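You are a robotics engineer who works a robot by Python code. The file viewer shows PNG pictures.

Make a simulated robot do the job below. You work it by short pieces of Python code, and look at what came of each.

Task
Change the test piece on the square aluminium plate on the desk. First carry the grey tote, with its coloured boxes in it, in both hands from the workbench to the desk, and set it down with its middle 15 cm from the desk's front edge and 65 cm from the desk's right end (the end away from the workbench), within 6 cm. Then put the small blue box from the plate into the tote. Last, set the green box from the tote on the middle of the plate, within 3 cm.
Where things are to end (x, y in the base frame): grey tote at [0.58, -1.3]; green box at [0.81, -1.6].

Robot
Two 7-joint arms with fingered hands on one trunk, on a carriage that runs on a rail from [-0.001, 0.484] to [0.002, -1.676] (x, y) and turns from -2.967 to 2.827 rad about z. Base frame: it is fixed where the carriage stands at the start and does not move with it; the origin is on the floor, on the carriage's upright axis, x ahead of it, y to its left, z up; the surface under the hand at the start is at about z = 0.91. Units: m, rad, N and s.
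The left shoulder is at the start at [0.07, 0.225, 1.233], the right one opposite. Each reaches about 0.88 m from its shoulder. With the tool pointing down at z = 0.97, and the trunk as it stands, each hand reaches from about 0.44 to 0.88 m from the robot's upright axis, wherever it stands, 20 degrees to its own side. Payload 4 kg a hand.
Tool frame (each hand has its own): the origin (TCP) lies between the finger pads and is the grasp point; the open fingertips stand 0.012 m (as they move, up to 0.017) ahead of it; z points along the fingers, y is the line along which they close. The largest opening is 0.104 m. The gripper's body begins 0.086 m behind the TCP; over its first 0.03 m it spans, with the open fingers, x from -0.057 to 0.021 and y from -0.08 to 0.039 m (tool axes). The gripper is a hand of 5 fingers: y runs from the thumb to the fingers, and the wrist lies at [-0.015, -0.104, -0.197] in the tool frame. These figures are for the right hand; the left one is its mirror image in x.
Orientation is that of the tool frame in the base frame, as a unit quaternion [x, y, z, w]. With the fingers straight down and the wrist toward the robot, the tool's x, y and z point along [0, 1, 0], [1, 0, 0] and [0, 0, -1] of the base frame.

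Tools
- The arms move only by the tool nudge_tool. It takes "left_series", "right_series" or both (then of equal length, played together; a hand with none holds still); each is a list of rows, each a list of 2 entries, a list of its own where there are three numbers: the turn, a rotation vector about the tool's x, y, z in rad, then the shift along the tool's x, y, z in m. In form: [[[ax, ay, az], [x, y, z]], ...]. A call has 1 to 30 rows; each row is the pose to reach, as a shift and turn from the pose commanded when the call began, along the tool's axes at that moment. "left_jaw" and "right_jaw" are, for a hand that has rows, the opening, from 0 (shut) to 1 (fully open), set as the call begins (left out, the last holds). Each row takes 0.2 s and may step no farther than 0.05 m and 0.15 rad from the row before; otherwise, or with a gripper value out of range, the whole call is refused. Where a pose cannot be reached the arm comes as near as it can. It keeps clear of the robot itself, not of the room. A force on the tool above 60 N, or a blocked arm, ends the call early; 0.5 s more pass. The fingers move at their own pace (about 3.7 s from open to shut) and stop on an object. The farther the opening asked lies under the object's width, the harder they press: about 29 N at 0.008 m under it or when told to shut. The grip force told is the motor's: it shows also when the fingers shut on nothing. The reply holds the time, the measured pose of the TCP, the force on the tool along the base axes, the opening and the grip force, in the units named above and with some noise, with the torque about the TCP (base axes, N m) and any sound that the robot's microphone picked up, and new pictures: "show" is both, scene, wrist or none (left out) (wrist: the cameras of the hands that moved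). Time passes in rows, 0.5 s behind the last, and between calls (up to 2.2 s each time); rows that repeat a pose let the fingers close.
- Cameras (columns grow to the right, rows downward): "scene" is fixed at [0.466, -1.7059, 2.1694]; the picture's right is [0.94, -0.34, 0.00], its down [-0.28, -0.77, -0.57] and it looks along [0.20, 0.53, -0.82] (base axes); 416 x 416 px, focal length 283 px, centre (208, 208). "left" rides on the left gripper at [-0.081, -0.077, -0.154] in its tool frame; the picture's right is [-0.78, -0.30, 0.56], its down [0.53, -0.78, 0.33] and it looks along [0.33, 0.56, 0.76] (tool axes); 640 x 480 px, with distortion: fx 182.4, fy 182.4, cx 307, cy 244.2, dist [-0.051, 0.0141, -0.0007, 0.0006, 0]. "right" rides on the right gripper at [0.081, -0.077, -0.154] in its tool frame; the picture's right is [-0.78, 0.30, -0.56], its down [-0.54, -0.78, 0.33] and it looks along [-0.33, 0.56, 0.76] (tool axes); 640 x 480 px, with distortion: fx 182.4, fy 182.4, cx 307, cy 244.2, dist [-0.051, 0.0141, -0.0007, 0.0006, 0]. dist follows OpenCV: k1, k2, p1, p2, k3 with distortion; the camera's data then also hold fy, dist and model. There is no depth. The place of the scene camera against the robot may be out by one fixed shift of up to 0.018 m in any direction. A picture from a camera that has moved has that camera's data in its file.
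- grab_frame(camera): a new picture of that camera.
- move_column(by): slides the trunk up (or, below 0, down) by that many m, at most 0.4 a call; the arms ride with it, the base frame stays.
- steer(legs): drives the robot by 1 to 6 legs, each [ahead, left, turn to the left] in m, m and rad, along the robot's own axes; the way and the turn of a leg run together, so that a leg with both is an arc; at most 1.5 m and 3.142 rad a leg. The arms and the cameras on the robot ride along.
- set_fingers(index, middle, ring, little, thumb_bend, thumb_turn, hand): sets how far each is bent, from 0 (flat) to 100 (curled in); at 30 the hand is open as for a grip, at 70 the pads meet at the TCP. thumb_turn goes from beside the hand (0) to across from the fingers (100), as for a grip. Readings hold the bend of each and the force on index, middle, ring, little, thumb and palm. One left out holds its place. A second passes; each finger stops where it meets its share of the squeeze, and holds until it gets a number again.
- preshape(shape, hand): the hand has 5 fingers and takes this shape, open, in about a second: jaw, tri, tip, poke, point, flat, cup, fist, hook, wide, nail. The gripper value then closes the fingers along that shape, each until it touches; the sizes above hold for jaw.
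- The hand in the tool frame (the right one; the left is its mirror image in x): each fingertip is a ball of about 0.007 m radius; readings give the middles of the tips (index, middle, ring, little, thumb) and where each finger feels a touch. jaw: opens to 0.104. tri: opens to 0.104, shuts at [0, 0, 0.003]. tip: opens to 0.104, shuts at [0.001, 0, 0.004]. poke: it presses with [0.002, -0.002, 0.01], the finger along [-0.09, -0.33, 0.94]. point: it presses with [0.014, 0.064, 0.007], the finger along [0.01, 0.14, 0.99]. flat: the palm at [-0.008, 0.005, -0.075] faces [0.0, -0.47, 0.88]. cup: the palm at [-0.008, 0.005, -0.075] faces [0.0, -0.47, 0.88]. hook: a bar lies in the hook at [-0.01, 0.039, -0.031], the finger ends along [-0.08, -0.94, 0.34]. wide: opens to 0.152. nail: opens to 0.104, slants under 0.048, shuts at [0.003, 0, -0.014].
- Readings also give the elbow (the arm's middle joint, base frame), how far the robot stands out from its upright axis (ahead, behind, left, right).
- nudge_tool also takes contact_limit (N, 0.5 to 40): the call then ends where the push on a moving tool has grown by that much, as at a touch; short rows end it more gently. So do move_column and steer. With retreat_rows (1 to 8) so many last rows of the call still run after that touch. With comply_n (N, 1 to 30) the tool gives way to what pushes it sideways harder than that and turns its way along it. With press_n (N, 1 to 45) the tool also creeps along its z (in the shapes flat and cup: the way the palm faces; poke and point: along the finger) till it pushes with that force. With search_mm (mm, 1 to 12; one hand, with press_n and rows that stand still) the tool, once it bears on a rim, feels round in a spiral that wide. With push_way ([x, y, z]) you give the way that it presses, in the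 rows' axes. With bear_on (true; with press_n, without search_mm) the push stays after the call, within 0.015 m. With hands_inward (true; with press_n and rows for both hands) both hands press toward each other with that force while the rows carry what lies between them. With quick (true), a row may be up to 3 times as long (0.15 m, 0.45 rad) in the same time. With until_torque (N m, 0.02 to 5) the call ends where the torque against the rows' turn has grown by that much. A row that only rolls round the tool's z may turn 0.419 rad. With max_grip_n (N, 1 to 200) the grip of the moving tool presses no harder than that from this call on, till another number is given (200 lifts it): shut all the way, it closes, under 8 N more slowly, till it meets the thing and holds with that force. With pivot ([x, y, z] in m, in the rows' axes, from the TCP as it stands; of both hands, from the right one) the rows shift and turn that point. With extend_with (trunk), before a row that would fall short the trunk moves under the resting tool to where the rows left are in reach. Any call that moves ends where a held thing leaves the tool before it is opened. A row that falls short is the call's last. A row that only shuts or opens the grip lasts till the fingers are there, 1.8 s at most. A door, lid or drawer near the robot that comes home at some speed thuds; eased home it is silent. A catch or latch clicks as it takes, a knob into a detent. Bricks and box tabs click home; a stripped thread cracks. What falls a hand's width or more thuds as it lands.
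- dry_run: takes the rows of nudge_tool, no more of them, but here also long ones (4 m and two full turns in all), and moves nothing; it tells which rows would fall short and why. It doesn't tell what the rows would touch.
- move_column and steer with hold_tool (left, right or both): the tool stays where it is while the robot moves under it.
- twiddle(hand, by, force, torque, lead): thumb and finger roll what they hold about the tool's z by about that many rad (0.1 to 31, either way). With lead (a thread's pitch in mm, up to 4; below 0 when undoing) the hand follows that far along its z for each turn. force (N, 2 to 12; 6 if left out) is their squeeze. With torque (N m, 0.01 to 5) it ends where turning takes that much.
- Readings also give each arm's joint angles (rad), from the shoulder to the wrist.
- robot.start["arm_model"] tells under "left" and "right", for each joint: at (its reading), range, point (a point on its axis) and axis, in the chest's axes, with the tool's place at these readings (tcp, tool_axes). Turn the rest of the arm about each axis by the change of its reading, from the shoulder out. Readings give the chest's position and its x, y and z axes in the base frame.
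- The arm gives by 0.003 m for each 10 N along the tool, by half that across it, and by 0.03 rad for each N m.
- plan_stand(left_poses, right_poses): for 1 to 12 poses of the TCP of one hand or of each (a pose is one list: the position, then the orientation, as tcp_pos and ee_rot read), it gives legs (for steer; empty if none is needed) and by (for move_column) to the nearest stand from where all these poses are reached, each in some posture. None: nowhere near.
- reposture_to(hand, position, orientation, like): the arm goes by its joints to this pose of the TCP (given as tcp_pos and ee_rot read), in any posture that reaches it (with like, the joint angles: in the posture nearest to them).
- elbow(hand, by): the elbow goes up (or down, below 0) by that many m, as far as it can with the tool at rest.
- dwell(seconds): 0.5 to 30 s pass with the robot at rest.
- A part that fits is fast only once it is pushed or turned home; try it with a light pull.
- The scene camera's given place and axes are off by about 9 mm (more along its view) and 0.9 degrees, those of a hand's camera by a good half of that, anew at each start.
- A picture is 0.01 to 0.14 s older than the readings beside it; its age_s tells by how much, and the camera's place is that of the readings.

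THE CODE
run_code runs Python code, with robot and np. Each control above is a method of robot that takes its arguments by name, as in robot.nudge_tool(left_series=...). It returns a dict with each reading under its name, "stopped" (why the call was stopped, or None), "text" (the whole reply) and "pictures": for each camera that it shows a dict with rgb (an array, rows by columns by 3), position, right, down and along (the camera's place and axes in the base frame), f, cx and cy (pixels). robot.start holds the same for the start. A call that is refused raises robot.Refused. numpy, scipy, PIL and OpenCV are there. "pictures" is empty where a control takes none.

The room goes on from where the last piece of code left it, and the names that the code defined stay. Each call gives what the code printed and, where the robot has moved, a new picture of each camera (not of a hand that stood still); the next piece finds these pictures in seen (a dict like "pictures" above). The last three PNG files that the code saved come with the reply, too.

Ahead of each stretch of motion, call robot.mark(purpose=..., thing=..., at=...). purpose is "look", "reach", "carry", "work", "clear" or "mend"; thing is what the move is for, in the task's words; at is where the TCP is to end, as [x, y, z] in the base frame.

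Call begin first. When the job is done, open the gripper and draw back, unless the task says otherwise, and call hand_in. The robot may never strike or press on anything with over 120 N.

Request:
begin()

```text
The code runs in /workdir/runs/start0.
t: 0.0
left_tcp_pos: [0.4629, 0.4329, 1.2349]
left_ee_rot: [0.707, 0.707, 0.0, 0.001]
left_wrist_force: [-0.2, 0.0, -0.6]
left_moment: [-0.01, 0.02, -0.02]
left_gripper_width: 0.1038
left_finger_force: 0.1
left_shape: jaw
left_bend: [30.0, 30.0, 30.0, 30.0, 30.0, 97.0]
left_finger forces: [0.0, 0.1, 0.0, 0.1, 0.1, 0.0]
left_fingertips: [[-0.0059, 0.0581, 0.0032], [0.0114, 0.0592, 0.0044], [0.0278, 0.0606, 0.0009], [0.0428, 0.0572, -0.0186], [0.0003, -0.0593, 0.002]]
left_joint angles: [1.019, 1.288, -0.225, 1.908, 1.37, -1.805, 0.398]
left_elbow: [0.1642, 0.5497, 1.1979]
right_tcp_pos: [0.6471, -0.0286, 1.2814]
right_ee_rot: [0.707, 0.707, 0.0, 0.0]
right_wrist_force: [0.2, 0.9, 0.1]
right_moment: [0.03, 0.02, 0.01]
right_gripper_width: 0.1038
right_finger_force: 0.0
right_shape: jaw
right_bend: [30.0, 30.0, 30.0, 30.0, 30.0, 97.0]
right_finger forces: [0.1, 0.1, 0.0, 0.0, 0.0, 0.1]
right_fingertips: [[0.0061, 0.0582, 0.0026], [-0.0111, 0.0587, 0.0033], [-0.0282, 0.0593, -0.0002], [-0.0432, 0.0565, -0.0187], [0.0006, -0.0593, 0.0027]]
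right_joint angles: [1.871, 0.237, -1.264, 1.227, -1.962, 1.656, -2.22]
right_elbow: [0.3886, -0.2882, 1.337]
trunk travel left (down, up): [-0.728, 0.212]
robot x, y, heading: [-0.0006, -0.0022, 0.006]
stands out: [0.723, 0.228, 0.704, 1.896]
chest position: [0.0004, 0.0001, 1.2323]
chest axes: [[1.0, 0.0, 0.0], [0.0, 1.0, 0.0], [0.0, 0.0, 1.0]]
at 0 s; pictures: scene, right, left
```

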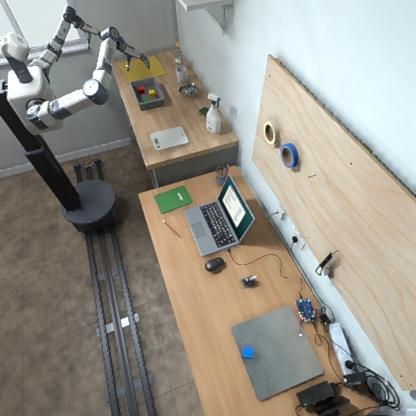

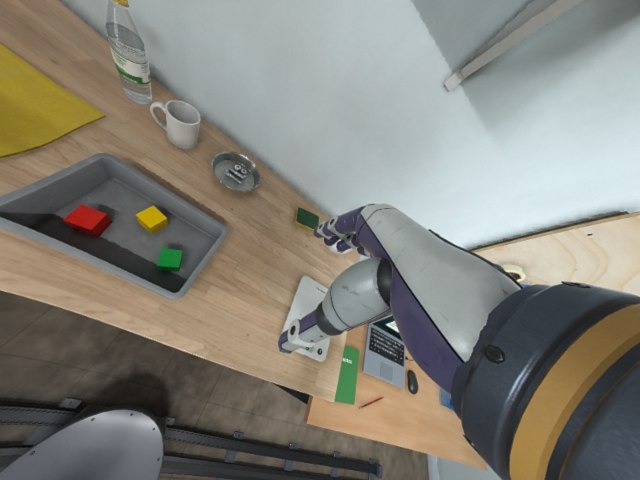

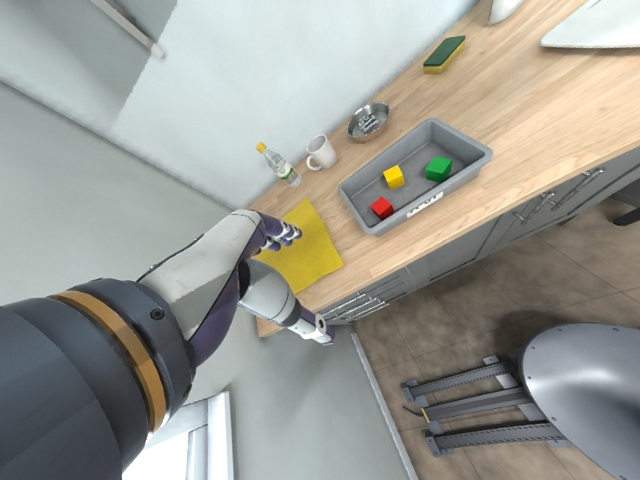

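```python
import numpy as np, cv2, json
from PIL import Image
s=robot.start
for k,v in s.items():
    if k not in('pictures','text'): print(k,v)
for c,p in s['pictures'].items():
    print(c,{k:v for k,v in p.items() if k!='rgb'})
def save(p,name,box=None,sc=3):
    im=p['rgb']
    if box: im=im[box[1]:box[3],box[0]:box[2]]
    im=cv2.resize(np.ascontiguousarray(im),None,fx=sc,fy=sc,interpolation=cv2.INTER_CUBIC)
    Image.fromarray(im).save(name)
P0=s['pictures']
save(P0['scene'],'a.png',sc=3)
save(P0['right'],'b.png',(0,100,300,340),4)
save(P0['left'],'c.png',(300,80,540,260),5)
```

```text
stopped None
t 0.0
left_tcp_pos [0.4629, 0.4329, 1.2349]
left_ee_rot [0.707, 0.707, 0.0, 0.001]
left_wrist_force [-0.2, 0.0, -0.6]
left_moment [-0.01, 0.02, -0.02]
left_gripper_width 0.1038
left_finger_force 0.1
left_shape jaw
left_bend [30.0, 30.0, 30.0, 30.0, 30.0, 97.0]
left_finger forces [0.0, 0.1, 0.0, 0.1, 0.1, 0.0]
left_fingertips [[-0.0059, 0.0581, 0.0032], [0.0114, 0.0592, 0.0044], [0.0278, 0.0606, 0.0009], [0.0428, 0.0572, -0.0186], [0.0003, -0.0593, 0.002]]
left_joint angles [1.019, 1.288, -0.225, 1.908, 1.37, -1.805, 0.398]
left_elbow [0.1642, 0.5497, 1.1979]
right_tcp_pos [0.6471, -0.0286, 1.2814]
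right_ee_rot [0.707, 0.707, 0.0, 0.0]
right_wrist_force [0.2, 0.9, 0.1]
right_moment [0.03, 0.02, 0.01]
right_gripper_width 0.1038
right_finger_force 0.0
right_shape jaw
right_bend [30.0, 30.0, 30.0, 30.0, 30.0, 97.0]
right_finger forces [0.1, 0.1, 0.0, 0.0, 0.0, 0.1]
right_fingertips [[0.0061, 0.0582, 0.0026], [-0.0111, 0.0587, 0.0033], [-0.0282, 0.0593, -0.0002], [-0.0432, 0.0565, -0.0187], [0.0006, -0.0593, 0.0027]]
right_joint angles [1.871, 0.237, -1.264, 1.227, -1.962, 1.656, -2.22]
right_elbow [0.3886, -0.2882, 1.337]
trunk travel left (down, up) [-0.728, 0.212]
robot x, y, heading [-0.0006, -0.0022, 0.006]
stands out [0.723, 0.228, 0.704, 1.896]
chest position [0.0004, 0.0001, 1.2323]
chest axes [[1.0, 0.0, 0.0], [0.0, 1.0, 0.0], [0.0, 0.0, 1.0]]
arm_model {'left': {'at': [1.0191, 1.28788, -0.22567, 1.90852, 1.37008, -1.80554, 0.39811], 'range': [[-1.15192, 2.96706], [-0.40143, 2.56563], [-2.56563, 2.56563], [0.03491, 2.51327], [-2.86234, 2.86234], [-2.00713, 2.00713], [-3.00197, 3.00197]], 'point': [[0.07, 0.155, 0.0], [0.07, 0.225, 0.0], [0.0942, 0.3229, -0.0149], [0.1647, 0.5502, -0.0354], [0.2328, 0.5293, 0.0409], [0.3581, 0.4473, 0.1987], [0.3912, 0.4473, 0.1548]], 'axis': [[0.0, -1.0, 0.0], [0.5242, 0.0, 0.8516], [-0.2378, -0.9602, 0.1464], [0.6797, -0.2721, -0.6812], [-0.576, 0.3771, -0.7253], [-0.3096, -0.9218, -0.2333], [-0.6019, 0.0, 0.7986]], 'slides': [False, False, False, False, False, False, False], 'tcp': [0.4625, 0.4323, 0.0014], 'tool_axes': [[0.0, 1.0, 0.0], [1.0, 0.0, 0.0001], [0.0001, 0.0, -1.0]]}, 'right': {'at': [1.87134, 0.23667, -1.26292, 1.22749, -1.96158, 1.65719, -2.22041], 'range': [[-1.15192, 2.96706], [-0.40143, 2.56563], [-2.56563, 2.56563], [0.03491, 2.51327], [-2.86234, 2.86234], [-2.00713, 2.00713], [-3.00197, 3.00197]], 'point':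 [[0.07, -0.155, 0.0], [0.07, -0.225, 0.0], [0.1647, -0.2489, 0.0294], [0.3882, -0.2862, 0.1049], [0.4487, -0.2156, 0.1522], [0.5421, -0.043, 0.2461], [0.5752, -0.0429, 0.2022]], 'axis': [[0.0, -1.0, 0.0], [0.296, 0.0, -0.9552], [0.9285, -0.2345, 0.2878], [-0.35, -0.2945, 0.8893], [0.4291, 0.7934, 0.4317], [-0.6366, 0.6047, -0.4787], [0.6014, 0.0007, -0.7989]], 'slides': [False, False, False, False, False, False, False], 'tcp': [0.6464, -0.0278, 0.0488], 'tool_axes': [[-0.0007, 1.0, 0.0004], [1.0, 0.0007, -0.0005], [-0.0005, 0.0004, -1.0]]}}
scene {'position': array([ 0.466 , -1.7059,  2.1694]), 'right': array([ 0.9386, -0.345 ,  0.    ]), 'down': array([-0.2836, -0.7716, -0.5693]), 'along': array([ 0.1964,  0.5344, -0.8221]), 'f': 283.3, 'cx': 208.0, 'cy': 208.0, 'age_s': 0.018}
right {'position': array([0.5692, 0.0531, 1.4341]), 'right': array([ 0.2978, -0.7754,  0.5567]), 'down': array([-0.7756, -0.5365, -0.3324]), 'along': array([ 0.5565, -0.3329, -0.7613]), 'f': 182.4, 'cx': 307.0, 'cy': 244.2, 'fy': 182.4, 'dist': array([-0.051 ,  0.0141, -0.0007,  0.0006,  0.    ]), 'model': 'radial', 'age_s': 0.025}
left {'position': array([0.3854, 0.3515, 1.3882]), 'right': array([-0.2971, -0.7752, -0.5575]), 'down': array([-0.7759,  0.5362, -0.3322]), 'along': array([ 0.5565,  0.3339, -0.7608]), 'f': 182.4, 'cx': 307.0, 'cy': 244.2, 'fy': 182.4, 'dist': array([-0.051 ,  0.0141, -0.0007,  0.0006,  0.    ]), 'model': 'radial', 'age_s': 0.047}
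at 0 s; pictures: a.png, b.png, c.png
```

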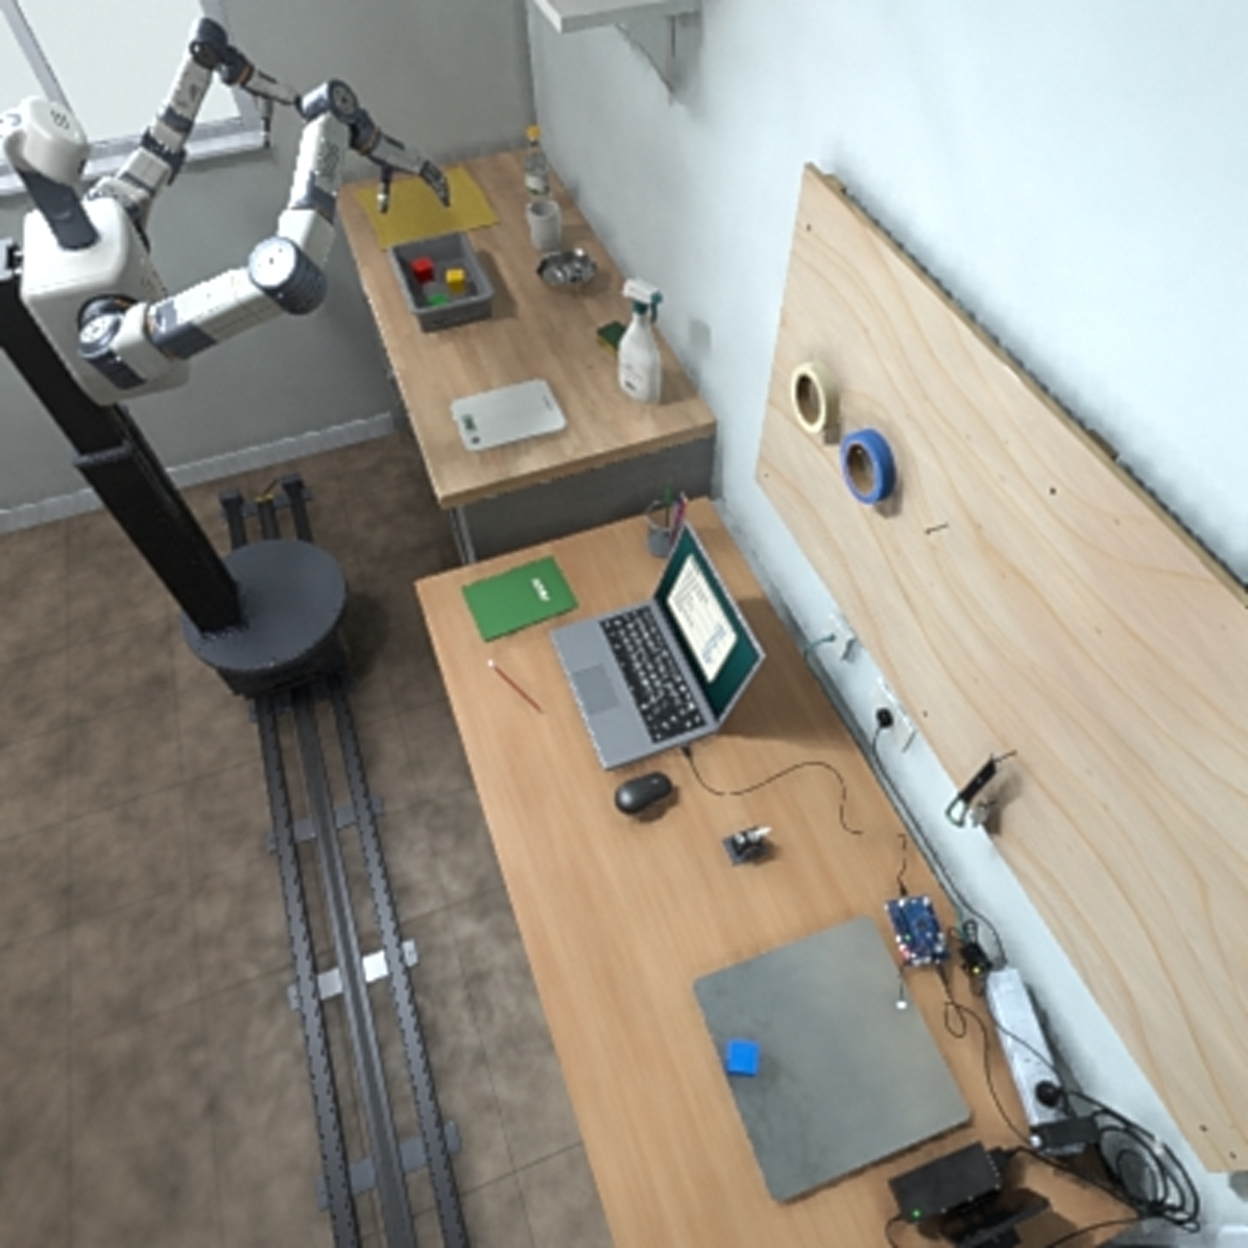

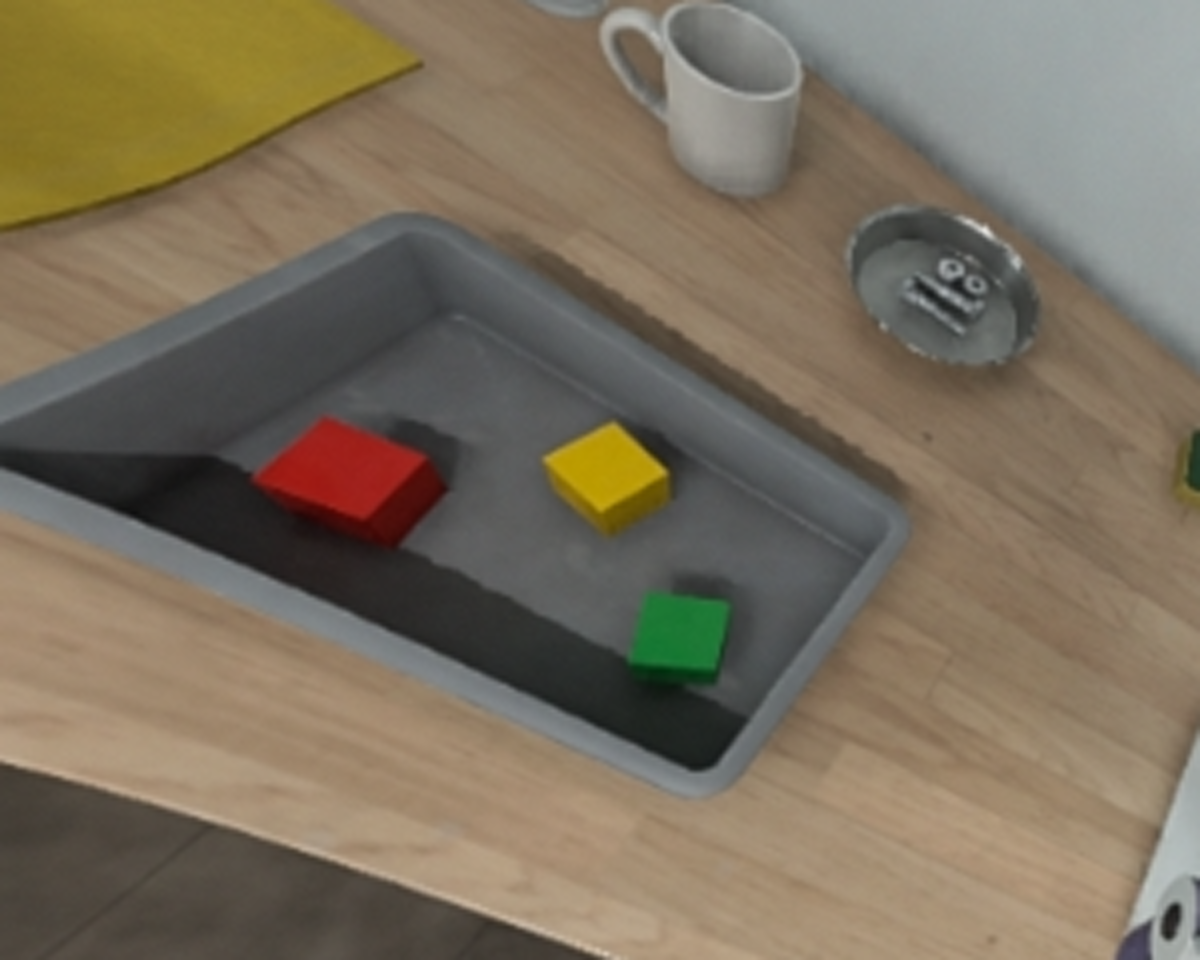

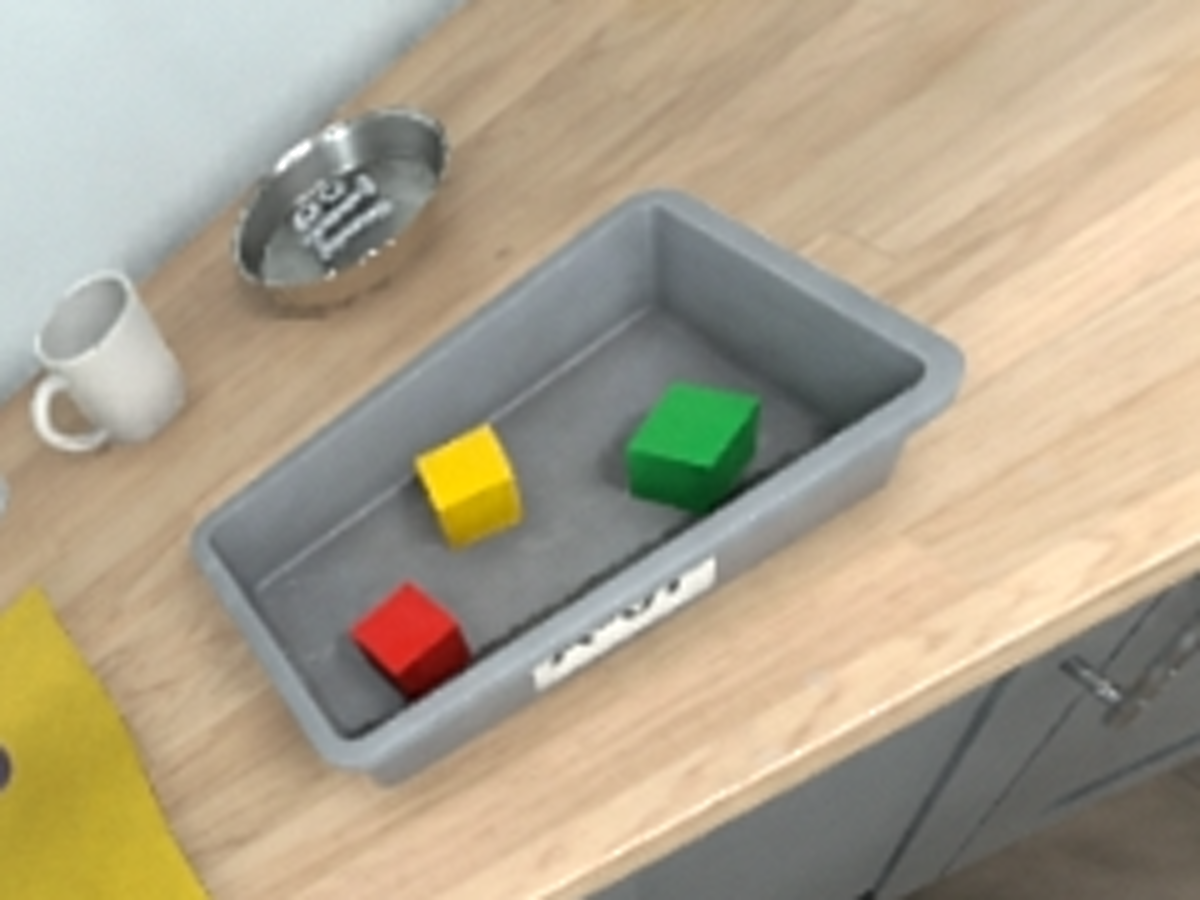

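```python
from scipy.spatial.transform import Rotation as Rot, Slerp
from scipy.optimize import least_squares
np.set_printoptions(precision=4,suppress=True,linewidth=160)
def Kof(p): return np.array([[p['f'],0,p['cx']],[0,p.get('fy',p['f']),p['cy']],[0,0,1.]])
def Rof(p): return np.array([p['right'],p['down'],p['along']]).T
def ray(p,uv):
    d=p.get('dist',np.zeros(5))
    n=cv2.undistortPointsIter(np.array([[uv]],float),Kof(p),np.array(d,float),None,None,(3,100,1e-9))[0,0]
    v=Rof(p)@np.array([n[0],n[1],1]); return np.array(p['position']),v/np.linalg.norm(v)
def proj(p,X):
    X=np.atleast_2d(np.array(X,float)); c=(X-p['position'])@Rof(p)
    return cv2.projectPoints(c,np.zeros(3),np.zeros(3),Kof(p),np.array(p.get('dist',np.zeros(5)),float))[0][:,0]
def onz(p,uv,z):
    o,v=ray(p,uv); return o+v*(z-o[2])/v[2]
def tri(*obs):
    A=np.zeros((3,3));b=np.zeros(3);rs=[ray(p,uv) for p,uv in obs]
    for o,v in rs:
        M=np.eye(3)-np.outer(v,v);A+=M;b+=M@o
    X=np.linalg.solve(A,b)
    return X,[round(float(np.linalg.norm(np.cross(X-o,v))),4) for o,v in rs]
def un(uv,x0,y0,sc): return ((uv[0]+.5)/sc-.5+x0,(uv[1]+.5)/sc-.5+y0)
r=lambda *uv:(P0['right'],un(uv,0,100,4)); l=lambda *uv:(P0['left'],un(uv,300,80,5)); sn=lambda *uv:(P0['scene'],un(uv,0,0,3))
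print('far-left in',tri(r(412,232),l(212,545)))
print('far-right in',tri(r(890,523),l(655,206)))
print('near-right in',tri(r(702,770),l(925,368)))
print('far-left floor',tri(r(455,316),l(257,590)))
print('far-right floor',tri(r(865,558),l(655,304)))
print('green top',tri(r(681,633),l(694,426)))
print('yellow top',tri(r(607,467),l(465,468),sn(456,275)))
print('red top',tri(r(343,468),l(406,627),sn(422,265)))
print('cloth corner',tri(r(423,65),l(38,585),sn(499,221)))
print('speck',tri(r(927,437),l(502,252)))
for z in (0.97,0.98,0.99):
  print(z,[onz(*l(*uv),z) for uv in [(212,545),(655,206),(925,368),(347,738)]])
  print(z,[onz(*r(*uv),z) for uv in [(412,232),(890,523),(702,770)]])
print('bench edge',[onz(*r(*uv),.91) for uv in [(0,760),(610,957)]],[onz(*l(*uv),.91) for uv in [(540,897),(1199,540)]])
for z in (.72,.75,.78):
  print(z,'desk',[onz(*sn(*uv),z) for uv in [(416,581),(612,1240),(708,497)]])
  print(' plate',[onz(*sn(*uv),z) for uv in [(692,981),(869,915),(973,1120),(779,1202)]])
print('desk corner',tri((P0['right'],(306,423)),sn(416,581)))
print('notebook',tri((P0['right'],(354,404)),sn(484,640)))
print('mouse',tri((P0['right'],(412,382)),sn(643,793)))
```

```text
far-left in (array([0.7856, 0.363 , 0.9737]), [0.0014, 0.0014])
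far-right in (array([0.789 , 0.0868, 0.9723]), [0.0003, 0.0003])
near-right in (array([0.6167, 0.0904, 0.9779]), [0.003, 0.003])
far-left floor (array([0.7836, 0.3559, 0.9149]), [0.0009, 0.0009])
far-right floor (array([0.7855, 0.0911, 0.9122]), [0.0005, 0.0005])
green top (array([0.6773, 0.1441, 0.9476]), [0.0019, 0.0019])
yellow top (array([0.7378, 0.2289, 0.9414]), [0.0033, 0.0061, 0.0085])
red top (array([0.6706, 0.3047, 0.9409]), [0.0056, 0.0078, 0.0114])
cloth corner (array([0.9149, 0.4839, 0.9104]), [0.0055, 0.0062, 0.0112])
speck (array([0.9048, 0.1096, 0.9019]), [0.0017, 0.0017])
0.97 [array([0.7875, 0.3624, 0.97  ]), array([0.7909, 0.0853, 0.97  ]), array([0.6239, 0.0867, 0.97  ]), array([0.6252, 0.36  , 0.97  ])]
0.97 [array([0.7886, 0.3667, 0.97  ]), array([0.7904, 0.0871, 0.97  ]), array([0.615 , 0.0893, 0.97  ])]
0.98 [array([0.7779, 0.3621, 0.98  ]), array([0.7812, 0.0916, 0.98  ]), array([0.6182, 0.0931, 0.98  ]), array([0.6194, 0.3598, 0.98  ])]
0.98 [array([0.7839, 0.36  , 0.98  ]), array([0.7856, 0.0864, 0.98  ]), array([0.6141, 0.0885, 0.98  ])]
0.99 [array([0.7683, 0.3619, 0.99  ]), array([0.7715, 0.098 , 0.99  ]), array([0.6125, 0.0994, 0.99  ]), array([0.6137, 0.3596, 0.99  ])]
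0.99 [array([0.7792, 0.3532, 0.99  ]), array([0.7809, 0.0857, 0.99  ]), array([0.6131, 0.0878, 0.99  ])]
bench edge [array([0.5231, 0.3054, 0.91  ]), array([0.5227, 0.0762, 0.91  ])] [array([0.5272, 0.3274, 0.91  ]), array([0.5264, 0.0529, 0.91  ])]
0.72 desk [array([ 0.4299, -0.5005,  0.72  ]), array([ 0.4388, -1.7278,  0.72  ]), array([ 1.1171, -0.4916,  0.72  ])]
 plate [array([ 0.6732, -1.4544,  0.72  ]), array([ 0.9924, -1.4605,  0.72  ]), array([ 0.9881, -1.7766,  0.72  ]), array([ 0.6746, -1.7682,  0.72  ])]
0.75 desk [array([ 0.4307, -0.5255,  0.75  ]), array([ 0.4393, -1.7274,  0.75  ]), array([ 1.1036, -0.5167,  0.75  ])]
 plate [array([ 0.6689, -1.4596,  0.75  ]), array([ 0.9815, -1.4656,  0.75  ]), array([ 0.9773, -1.7751,  0.75  ]), array([ 0.6703, -1.7669,  0.75  ])]
0.78 desk [array([ 0.4314, -0.5504,  0.78  ]), array([ 0.4399, -1.7269,  0.78  ]), array([ 1.0901, -0.5419,  0.78  ])]
 plate [array([ 0.6646, -1.4648,  0.78  ]), array([ 0.9706, -1.4707,  0.78  ]), array([ 0.9665, -1.7737,  0.78  ]), array([ 0.666 , -1.7656,  0.78  ])]
desk corner (array([ 0.4239, -0.5064,  0.7288]), [0.0063, 0.0063])
notebook (array([ 0.5222, -0.7179,  0.7475]), [0.0048, 0.0048])
mouse (array([ 0.7   , -1.141 ,  0.7584]), [0.0078, 0.0078])
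at 0 s; pictures: none, as the robot has not moved
```

```python
def topview(p,z,xr,yr,res=0.001,name=None,grid=0.05):
    xs=np.arange(xr[1],xr[0],-res); ys=np.arange(yr[1],yr[0],-res)
    X,Y=np.meshgrid(xs,ys,indexing='ij')
    W=np.stack([X.ravel(),Y.ravel(),np.full(X.size,z)],1)
    c=(W-p['position'])@Rof(p); x=c[:,0]/c[:,2];y=c[:,1]/c[:,2]
    k=np.array(p.get('dist',np.zeros(5)));r2=x*x+y*y;f=1+k[0]*r2+k[1]*r2**2
    xd=x*f+2*k[2]*x*y+k[3]*(r2+2*x*x);yd=y*f+k[2]*(r2+2*y*y)+2*k[3]*x*y
    u=xd*p['f']+p['cx'];v=yd*p['f']+p['cy'];u[c[:,2]<=0]=-10
    im=cv2.remap(np.ascontiguousarray(p['rgb']),u.reshape(X.shape).astype('f4'),v.reshape(X.shape).astype('f4'),cv2.INTER_CUBIC)
    ov=im.copy()
    for gx in np.arange(np.ceil(xr[0]/grid)*grid,xr[1],grid):
        i=int(round((xr[1]-gx)/res));cv2.line(ov,(0,i),(im.shape[1],i),(0,255,255),1)
    for gy in np.arange(np.ceil(yr[0]/grid)*grid,yr[1],grid):
        j=int(round((yr[1]-gy)/res));cv2.line(ov,(j,0),(j,im.shape[0]),(0,255,255),1)
    im=cv2.addWeighted(im,.7,ov,.3,0)
    for gx in np.arange(np.ceil(xr[0]/grid)*grid,xr[1],grid):
        i=int(round((xr[1]-gx)/res));cv2.putText(im,'%.2f'%gx,(0,i-2),0,.4,(255,0,0),1)
    for gy in np.arange(np.ceil(yr[0]/grid)*grid,yr[1],grid):
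        j=int(round((yr[1]-gy)/res));cv2.putText(im,'%.2f'%gy,(j+2,12),0,.4,(255,0,0),1)
    if name: Image.fromarray(im).save(name)
    return im
def avgframe(cam,n=6):
    fs=[robot.grab_frame(camera=cam)['pictures'][cam] for _ in range(n)]
    p=dict(fs[-1]);p['rgb']=np.mean([f['rgb'].astype(float) for f in fs],0).round().astype('u1')
    for k in('position','right','down','along'): p[k]=np.mean([f[k] for f in fs],0)
    return p
A0={c:avgframe(c) for c in('scene','left','right')}
topview(A0['scene'],.745,(.35,1.15),(-1.95,-.75),name='a.png')
a=topview(A0['right'],.975,(.55,.85),(0.02,.43),res=.0005);b=topview(A0['left'],.975,(.55,.85),(0.02,.43),res=.0005)
Image.fromarray(np.vstack([a,b])).save('b.png')
save(A0['scene'],'c.png',(115,60,185,125),14)
```

```text
at 0 s; pictures: a.png, b.png, c.png
```

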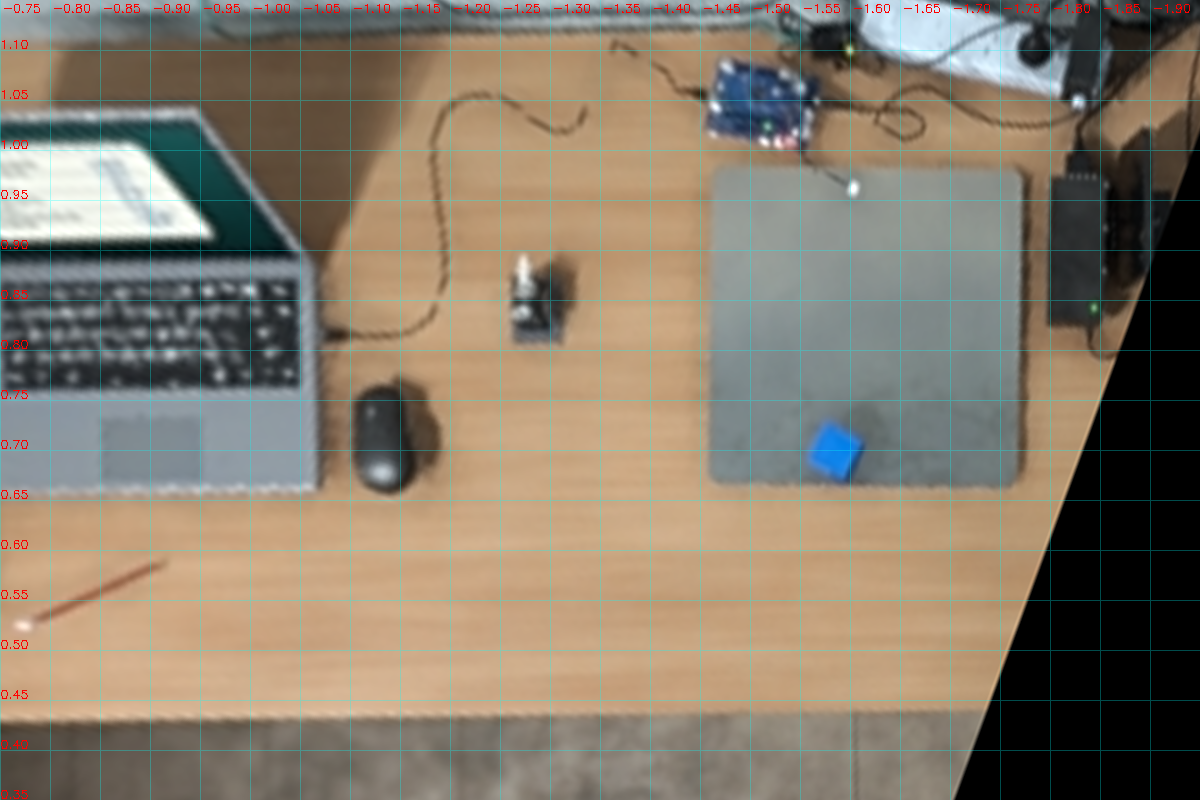

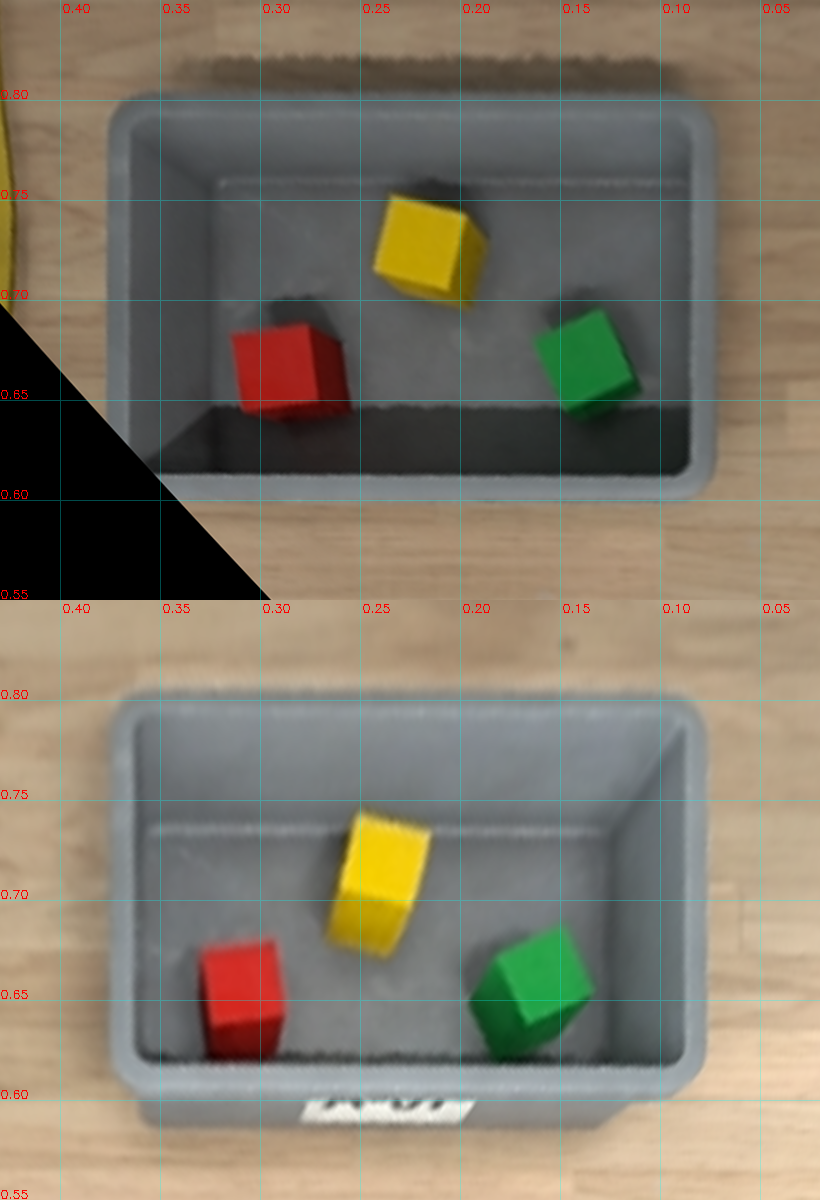

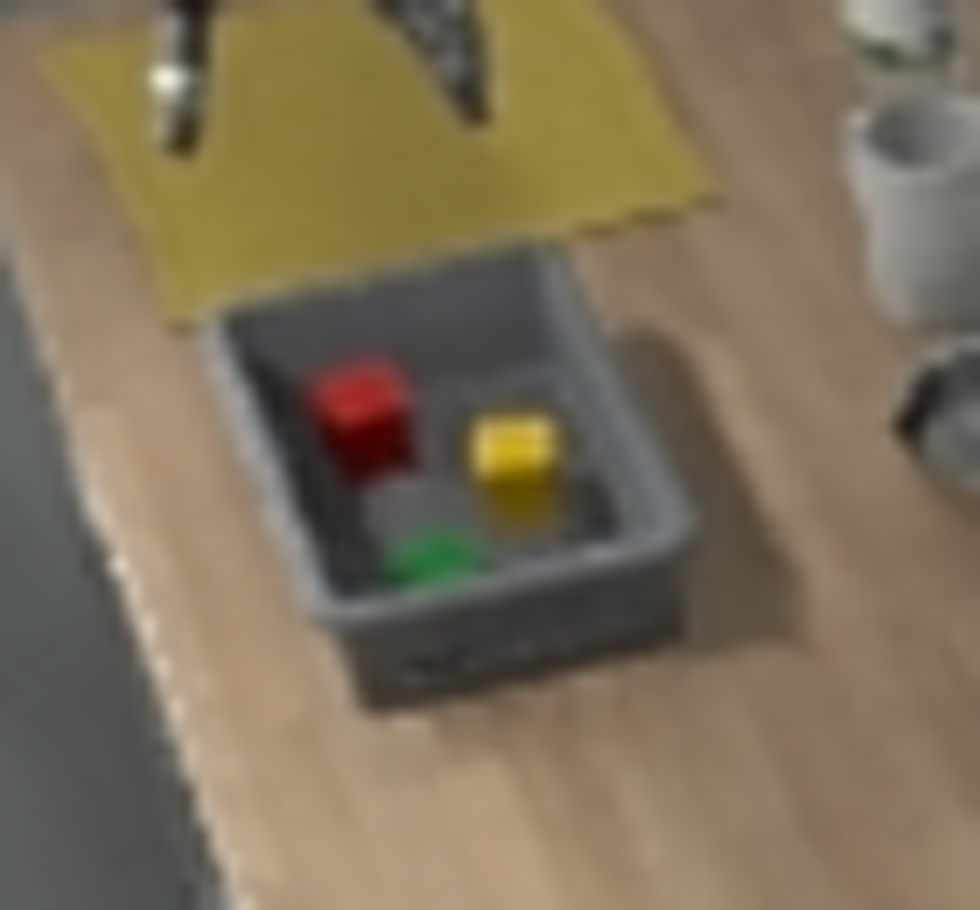

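```python
print('wall',[onz(*sn(*uv),0) for uv in [(390,432),(0,535),(200,480)]])
AM=robot.start['arm_model']
def fk(h,q):
    m=AM[h];R=np.eye(3);t=np.zeros(3);pts=[]
    for i in range(7):
        p=np.array(m['point'][i]);a=np.array(m['axis'][i]);a=a/np.linalg.norm(a)
        pts.append(R@p+t)
        Ri=Rot.from_rotvec(a*(q[i]-m['at'][i])).as_matrix()
        t=R@(p-Ri@p)+t;R=R@Ri
    return R@np.array(m['tcp'])+t,R@np.array(m['tool_axes']).T,pts
S=dict(robot.start)
def upd(r,show=True):
    S.update({k:v for k,v in r.items() if k not in('pictures','text')})
    if show: print(r['text'])
    return r
def pose(h): return np.array(S[h+'_tcp_pos']),Rot.from_quat(S[h+'_ee_rot'])
R0=Rot.from_matrix(np.array([[0,1,0],[1,0,0],[0,0,-1.]]).T)
def ori(yaw,tilt=0,tdir=0):
    # yaw about base z (deg), then fingers lean by tilt toward direction tdir
    ax=np.array([np.sin(np.radians(tdir)),-np.cos(np.radians(tdir)),0])
    return Rot.from_rotvec(ax*np.radians(tilt))*Rot.from_euler('z',yaw,degrees=True)*R0
def rows(h,poses,start=None):
    p0,r0=start or pose(h)
    return [[(r0.inv()*R).as_rotvec().tolist(),r0.inv().apply(np.array(p)-p0).tolist()] for p,R in poses]
def ease(n):
    t=np.arange(1,n+1)/n; return .5*t+.5*(3*t*t-2*t**3) if n<5 else (3*t*t-2*t**3)*.85+.15*t
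def bez(ctrl,R_a,R_b,n,r_from=0,r_to=1):
    ctrl=[np.array(c,float) for c in ctrl]
    def B(t):
        c=ctrl
        while len(c)>1:c=[a*(1-t)+b*t for a,b in zip(c[:-1],c[1:])]
        return c[0]
    ts=np.linspace(0,1,200);Ps=np.array([B(t) for t in ts]);L=np.r_[0,np.cumsum(np.linalg.norm(np.diff(Ps,axis=0),axis=1))]
    rv=(R_b*R_a.inv()).as_rotvec();out=[]
    for e in ease(n):
        f=np.clip((e-r_from)/(r_to-r_from),0,1)
        out.append((B(np.interp(e*L[-1],L,ts)),Rot.from_rotvec(rv*f)*R_a))
    return out
def steps(rw):
    a=[[[0,0,0],[0,0,0]]]+rw
    return max(np.linalg.norm(np.subtract(x[1],y[1])) for x,y in zip(a,a[1:])),max((Rot.from_rotvec(x[0]).inv()*Rot.from_rotvec(y[0])).magnitude() for x,y in zip(a,a[1:]))
def ik(h,p,R,q0,chest):
    rg=np.array(AM[h]['range'])
    def f(q):
        a,b,_=fk(h,q);return np.r_[(a+chest-p)*10,Rot.from_matrix(b@R.as_matrix().T).as_rotvec()*3,(q-q0)*.02]
    s=least_squares(f,np.clip(q0,rg[:,0]+1e-3,rg[:,1]-1e-3),bounds=(rg[:,0],rg[:,1]));return s.x,np.linalg.norm(s.fun[:6])
for tilt in (8,15):
    RR=ori(90,tilt);RL=ori(-90,tilt);print(RR.as_matrix())
    pr,rr=pose('right');pl,rl=pose('left')
    a=bez([pr,[.70,-.144,1.2],[.70,-.144,.955]],rr,RR,20,0,.75)+[(np.array([.7,-.144,1.03]),RR),(np.array([.57,-.144,1.05]),RR)]
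    b=bez([pl,[.70,.144,1.2],[.70,.144,.955]],rl,RL,20,0,.75)+[(np.array([.7,.144,1.03]),RL),(np.array([.57,.144,1.05]),RL)]
    print(robot.dry_run(right_series=rows('right',a),left_series=rows('left',b))['text'])
    for h,ps in(('right',a),('left',b)):
        q=np.array(S[h+'_joint angles'])
        for i,(p,R) in enumerate(ps):
            q,e=ik(h,p,R,q,np.array(S['chest position']))
            if i in(10,19,21):print(h,i,q,round(e,4),fk(h,q)[2][3]+S['chest position'])
```

```text
wall [array([0.47  , 0.8148, 0.    ]), array([-0.8547,  0.7711,  0.    ]), array([-0.206 ,  0.8034,  0.    ])]
[[-0.9903  0.      0.1392]
 [ 0.      1.      0.    ]
 [-0.1392  0.     -0.9903]]
right hand would fall short: row 8, 9, 10, 11, 12, 13, 14, 15, 16, 17, 18, 19, 20, 21, 22 (row 8: joint 7 at its end (1 is at the shoulder); short by 0.015 m and 0.087 rad; another posture of the arm reaches the last pose; with extend_with the robot looks for a place from which the rows are in reach)
left fingertips at the last pose, as now bent (base frame): [[0.564, 0.086, 1.045], [0.581, 0.085, 1.046], [0.597, 0.084, 1.053], [0.609, 0.087, 1.074], [0.57, 0.203, 1.047]]
right fingertips at the last pose, as now bent (base frame): [[0.564, -0.085, 1.047], [0.581, -0.084, 1.048], [0.597, -0.084, 1.054], [0.609, -0.086, 1.075], [0.57, -0.202, 1.048]]
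right 10 [ 2.1054  0.5708 -2.2353  1.6726 -1.5711  0.4455 -3.002 ] 1.1583 [ 0.3301 -0.3955  1.3718]
right 19 [ 1.7165  0.3033 -2.5656  0.806  -2.8623 -0.9487 -1.9819] 0.5588 [ 0.3971 -0.3162  1.2633]
right 21 [ 2.1178  0.553  -2.5656  1.6027 -2.8623 -0.5639 -1.9966] 0.9298 [ 0.3311 -0.3943  1.3714]
left 10 [ 1.2442  0.5824 -0.5783  1.3342  1.3908 -1.6572 -0.6723] 0.0001 [0.3504 0.403  1.1551]
left 19 [ 1.1475  0.301  -0.7067  0.8085  1.3622 -1.4549 -1.3494] 0.0 [0.3762 0.3135 1.1112]
left 21 [ 0.9964  0.5725 -0.6187  1.6042  1.4581 -1.6086 -0.8479] 0.0003 [0.3244 0.3995 1.0873]
[[-0.9659  0.      0.2588]
 [ 0.      1.     -0.    ]
 [-0.2588  0.     -0.9659]]
right hand would fall short: row 8, 9, 10, 11, 12, 13, 14, 15, 16, 17, 18, 19, 20, 21, 22 (row 8: joint 7 at its end (1 is at the shoulder); short by 0.012 m and 0.07 rad; another posture of the arm reaches the last pose; with extend_with the robot looks for a place from which the rows are in reach)
left fingertips at the last pose, as now bent (base frame): [[0.564, 0.086, 1.044], [0.581, 0.085, 1.048], [0.596, 0.084, 1.056], [0.606, 0.087, 1.078], [0.57, 0.203, 1.047]]
right fingertips at the last pose, as now bent (base frame): [[0.564, -0.085, 1.046], [0.581, -0.084, 1.049], [0.596, -0.084, 1.058], [0.606, -0.086, 1.08], [0.57, -0.202, 1.049]]
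right 10 [ 2.2074  0.5018 -2.4235  1.6832 -1.5711  0.2653 -3.002 ] 0.9756 [ 0.3241 -0.377   1.4012]
right 19 [ 1.7966  0.3606 -2.5656  1.0238 -2.8623 -0.7235 -2.1002] 0.4361 [ 0.3879 -0.3348  1.2881]
right 21 [ 2.1554  0.604  -2.5656  1.7393 -2.8623 -0.3642 -2.1188] 0.8145 [ 0.3181 -0.4091  1.3762]
left 10 [ 1.2059  0.6188 -0.5735  1.4338  1.3605 -1.5912 -0.6758] 0.0001 [0.341  0.4135 1.1469]
left 19 [ 1.0703  0.3664 -0.7011  0.9945  1.3394 -1.3655 -1.3293] 0.0 [0.3602 0.3349 1.0912]
left 21 [ 0.9558  0.6192 -0.6167  1.709   1.4106 -1.5194 -0.8681] 0.0002 [0.3114 0.413  1.082 ]
at 0 s; pictures: scene
```

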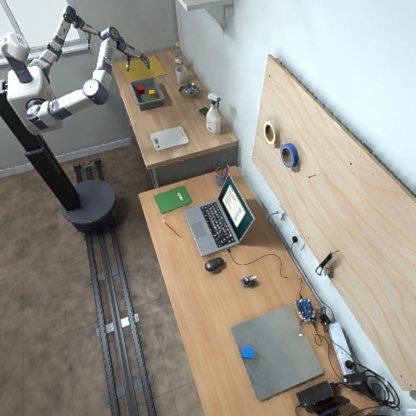

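```python
def ony(p,uv,y):
    o,v=ray(p,uv); return o+v*(y-o[1])/v[1]
for y in(.7,.75,.81):
    print(y,[ony(*sn(*uv),y) for uv in[(268,130),(268,146),(190,160)]],[ony(P0['left'],uv,y) for uv in[(229,391),(234,478),(208,398)]])
print(tri(sn(268,146),(P0['left'],(229,391))))
save(A0['left'],'a.png',(60,280,460,480),3)
for yb,tilt in ((.2,15),(.2,20),(.17,18)):
    RR=ori(-90,tilt);RL=ori(-90,tilt)
    pr,rr=pose('right');pl,rl=pose('left');yr=.081-yb;yl=.369-yb
    a=bez([pr,[.70,yr,1.2],[.70,yr,.955]],rr,RR,20,0,.75)+[(np.array([.7,yr,1.03]),RR),(np.array([.64,yr,1.04]),RR),(np.array([.57,yr,1.04]),RR),(np.array([.57,yr,.95]),RR)]
    b=bez([pl,[.70,yl,1.2],[.70,yl,.955]],rl,RL,20,0,.75)+[(np.array([.7,yl,1.03]),RL),(np.array([.64,yl,1.04]),RL),(np.array([.57,yl,1.04]),RL),(np.array([.57,yl,.95]),RL)]
    print(yb,tilt,robot.dry_run(right_series=rows('right',a),left_series=rows('left',b))['text'])
    for h,ps in(('right',a),('left',b)):
        q=np.array(S[h+'_joint angles'])
        for i,(p,R) in enumerate(ps):
            q,e=ik(h,p,R,q,np.array(S['chest position']))
            if i in(10,19,22,23):print(h,i,q,round(e,4),fk(h,q)[2][3]+S['chest position'])
```

```text
0.7 [array([0.3963, 0.7   , 1.1238]), array([0.3839, 0.7   , 1.087 ]), array([0.1925, 0.7   , 1.0852])] [array([0.3978, 0.7   , 1.1435]), array([0.2937, 0.7   , 1.143 ]), array([0.3972, 0.7   , 1.1818])]
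0.75 [array([0.3949, 0.75  , 1.1021]), array([0.3822, 0.75  , 1.0646]), array([0.1868, 0.75  , 1.0627])] [array([0.3996, 0.75  , 1.1084]), array([0.2805, 0.75  , 1.1078]), array([0.3989, 0.75  , 1.1522])]
0.81 [array([0.3931, 0.81  , 1.076 ]), array([0.3801, 0.81  , 1.0376]), array([0.1799, 0.81  , 1.0357])] [array([0.4017, 0.81  , 1.0663]), array([0.2647, 0.81  , 1.0656]), array([0.4009, 0.81  , 1.1167])]
(array([0.3911, 0.8848, 1.0086]), [0.0141, 0.0141])
0.2 15 every row is in reach
left fingertips at the last pose, as now bent (base frame): [[0.564, 0.111, 0.945], [0.581, 0.11, 0.948], [0.596, 0.109, 0.956], [0.606, 0.112, 0.978], [0.57, 0.228, 0.947]]
right fingertips at the last pose, as now bent (base frame): [[0.576, -0.176, 0.949], [0.56, -0.177, 0.944], [0.542, -0.177, 0.943], [0.523, -0.175, 0.958], [0.57, -0.059, 0.949]]
right 10 [ 1.6055  0.2048 -1.4362  1.1775 -2.3003  1.9058 -1.0811] 0.0 [ 0.407  -0.2747  1.2466]
right 19 [ 1.3703  0.0926 -1.4814  0.9236 -2.3886  1.8271 -0.7159] 0.0 [ 0.4043 -0.2365  1.1662]
right 22 [ 1.6769  0.3243 -1.7226  1.6283 -1.891   2.0071 -0.2604] 0.0001 [ 0.3974 -0.3146  1.264 ]
right 23 [ 1.538   0.301  -1.8121  1.5865 -1.9999  1.8912 -0.2033] 0.0 [ 0.4005 -0.3072  1.2167]
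left 10 [ 1.1993  0.6379 -0.5597  1.4112  1.3713 -1.5951 -0.7148] 0.0001 [0.3369 0.419  1.1466]
left 19 [ 1.0663  0.3994 -0.6793  0.9837  1.3555 -1.3867 -1.3704] 0.0 [0.3564 0.3457 1.0921]
left 22 [ 0.9171  0.6641 -0.585   1.7015  1.4341 -1.5165 -0.9268] 0.0001 [0.2984 0.4259 1.0786]
left 23 [ 0.7549  0.6668 -0.6201  1.6663  1.3643 -1.3677 -1.0458] 0.0 [0.2702 0.4262 1.0436]
0.2 20 every row is in reach
left fingertips at the last pose, as now bent (base frame): [[0.565, 0.111, 0.944], [0.581, 0.11, 0.949], [0.596, 0.109, 0.959], [0.603, 0.112, 0.982], [0.57, 0.228, 0.947]]
right fingertips at the last pose, as now bent (base frame): [[0.576, -0.176, 0.95], [0.56, -0.177, 0.943], [0.543, -0.177, 0.941], [0.522, -0.175, 0.954], [0.57, -0.059, 0.949]]
right 10 [ 1.5883  0.2369 -1.4286  1.2548 -2.3432  1.8926 -1.0213] 0.0 [ 0.4054 -0.2855  1.2409]
right 19 [ 1.3478  0.1323 -1.4768  1.0246 -2.4496  1.8224 -0.63  ] 0.0 [ 0.402  -0.2501  1.159 ]
right 22 [ 1.6646  0.3386 -1.7217  1.6904 -1.9578  2.0071 -0.1874] 0.0001 [ 0.3965 -0.3192  1.2599]
right 23 [ 1.5252  0.3138 -1.8165  1.6434 -2.0724  1.8942 -0.1254] 0.0 [ 0.3992 -0.3115  1.2124]
left 10 [ 1.1695  0.6642 -0.5552  1.4797  1.3489 -1.5441 -0.7177] 0.0001 [0.3294 0.4264 1.1408]
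left 19 [ 1.0147  0.4396 -0.6738  1.0933  1.3397 -1.3169 -1.3693] 0.0 [0.3444 0.3585 1.0803]
left 22 [ 0.8827  0.6988 -0.5817  1.7716  1.4008 -1.4446 -0.9439] 0.0001 [0.2875 0.4354 1.0754]
left 23 [ 0.7165  0.7003 -0.6183  1.733   1.329  -1.2892 -1.0613] 0.0001 [0.2583 0.4353 1.0413]
0.17 18 every row is in reach
left fingertips at the last pose, as now bent (base frame): [[0.564, 0.141, 0.944], [0.581, 0.14, 0.949], [0.596, 0.139, 0.958], [0.604, 0.142, 0.98], [0.57, 0.258, 0.947]]
right fingertips at the last pose, as now bent (base frame): [[0.576, -0.146, 0.949], [0.56, -0.147, 0.943], [0.543, -0.147, 0.942], [0.523, -0.145, 0.955], [0.57, -0.029, 0.949]]
right 10 [ 1.5939  0.1555 -1.4393  1.1676 -2.3271  1.8972 -1.0279] 0.0 [ 0.4092 -0.258   1.2427]
right 19 [ 1.363   0.0312 -1.4854  0.9019 -2.4203  1.8218 -0.6571] 0.0 [ 0.4039 -0.2156  1.1637]
right 22 [ 1.676   0.2477 -1.7294  1.6041 -1.9014  2.0071 -0.1912] 0.0001 [ 0.4033 -0.2892  1.2642]
right 23 [ 1.5371  0.2231 -1.8234  1.5592 -2.009   1.894  -0.1341] 0.0 [ 0.4059 -0.2813  1.2159]
left 10 [ 1.1734  0.676  -0.5396  1.422   1.3723 -1.569  -0.7662] 0.0001 [0.3275 0.4298 1.143 ]
left 19 [ 1.0317  0.4602 -0.6482  1.0296  1.3676 -1.3708 -1.423 ] 0.0 [0.3446 0.3653 1.0868]
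left 22 [ 0.8736  0.7347 -0.5409  1.7267  1.4569 -1.487  -0.9984] 0.0001 [0.2801 0.4454 1.079 ]
left 23 [ 0.707   0.7323 -0.5724  1.6896  1.3896 -1.3351 -1.1196] 0.0001 [0.2521 0.4443 1.0455]
at 0 s; pictures: scene, a.png
```

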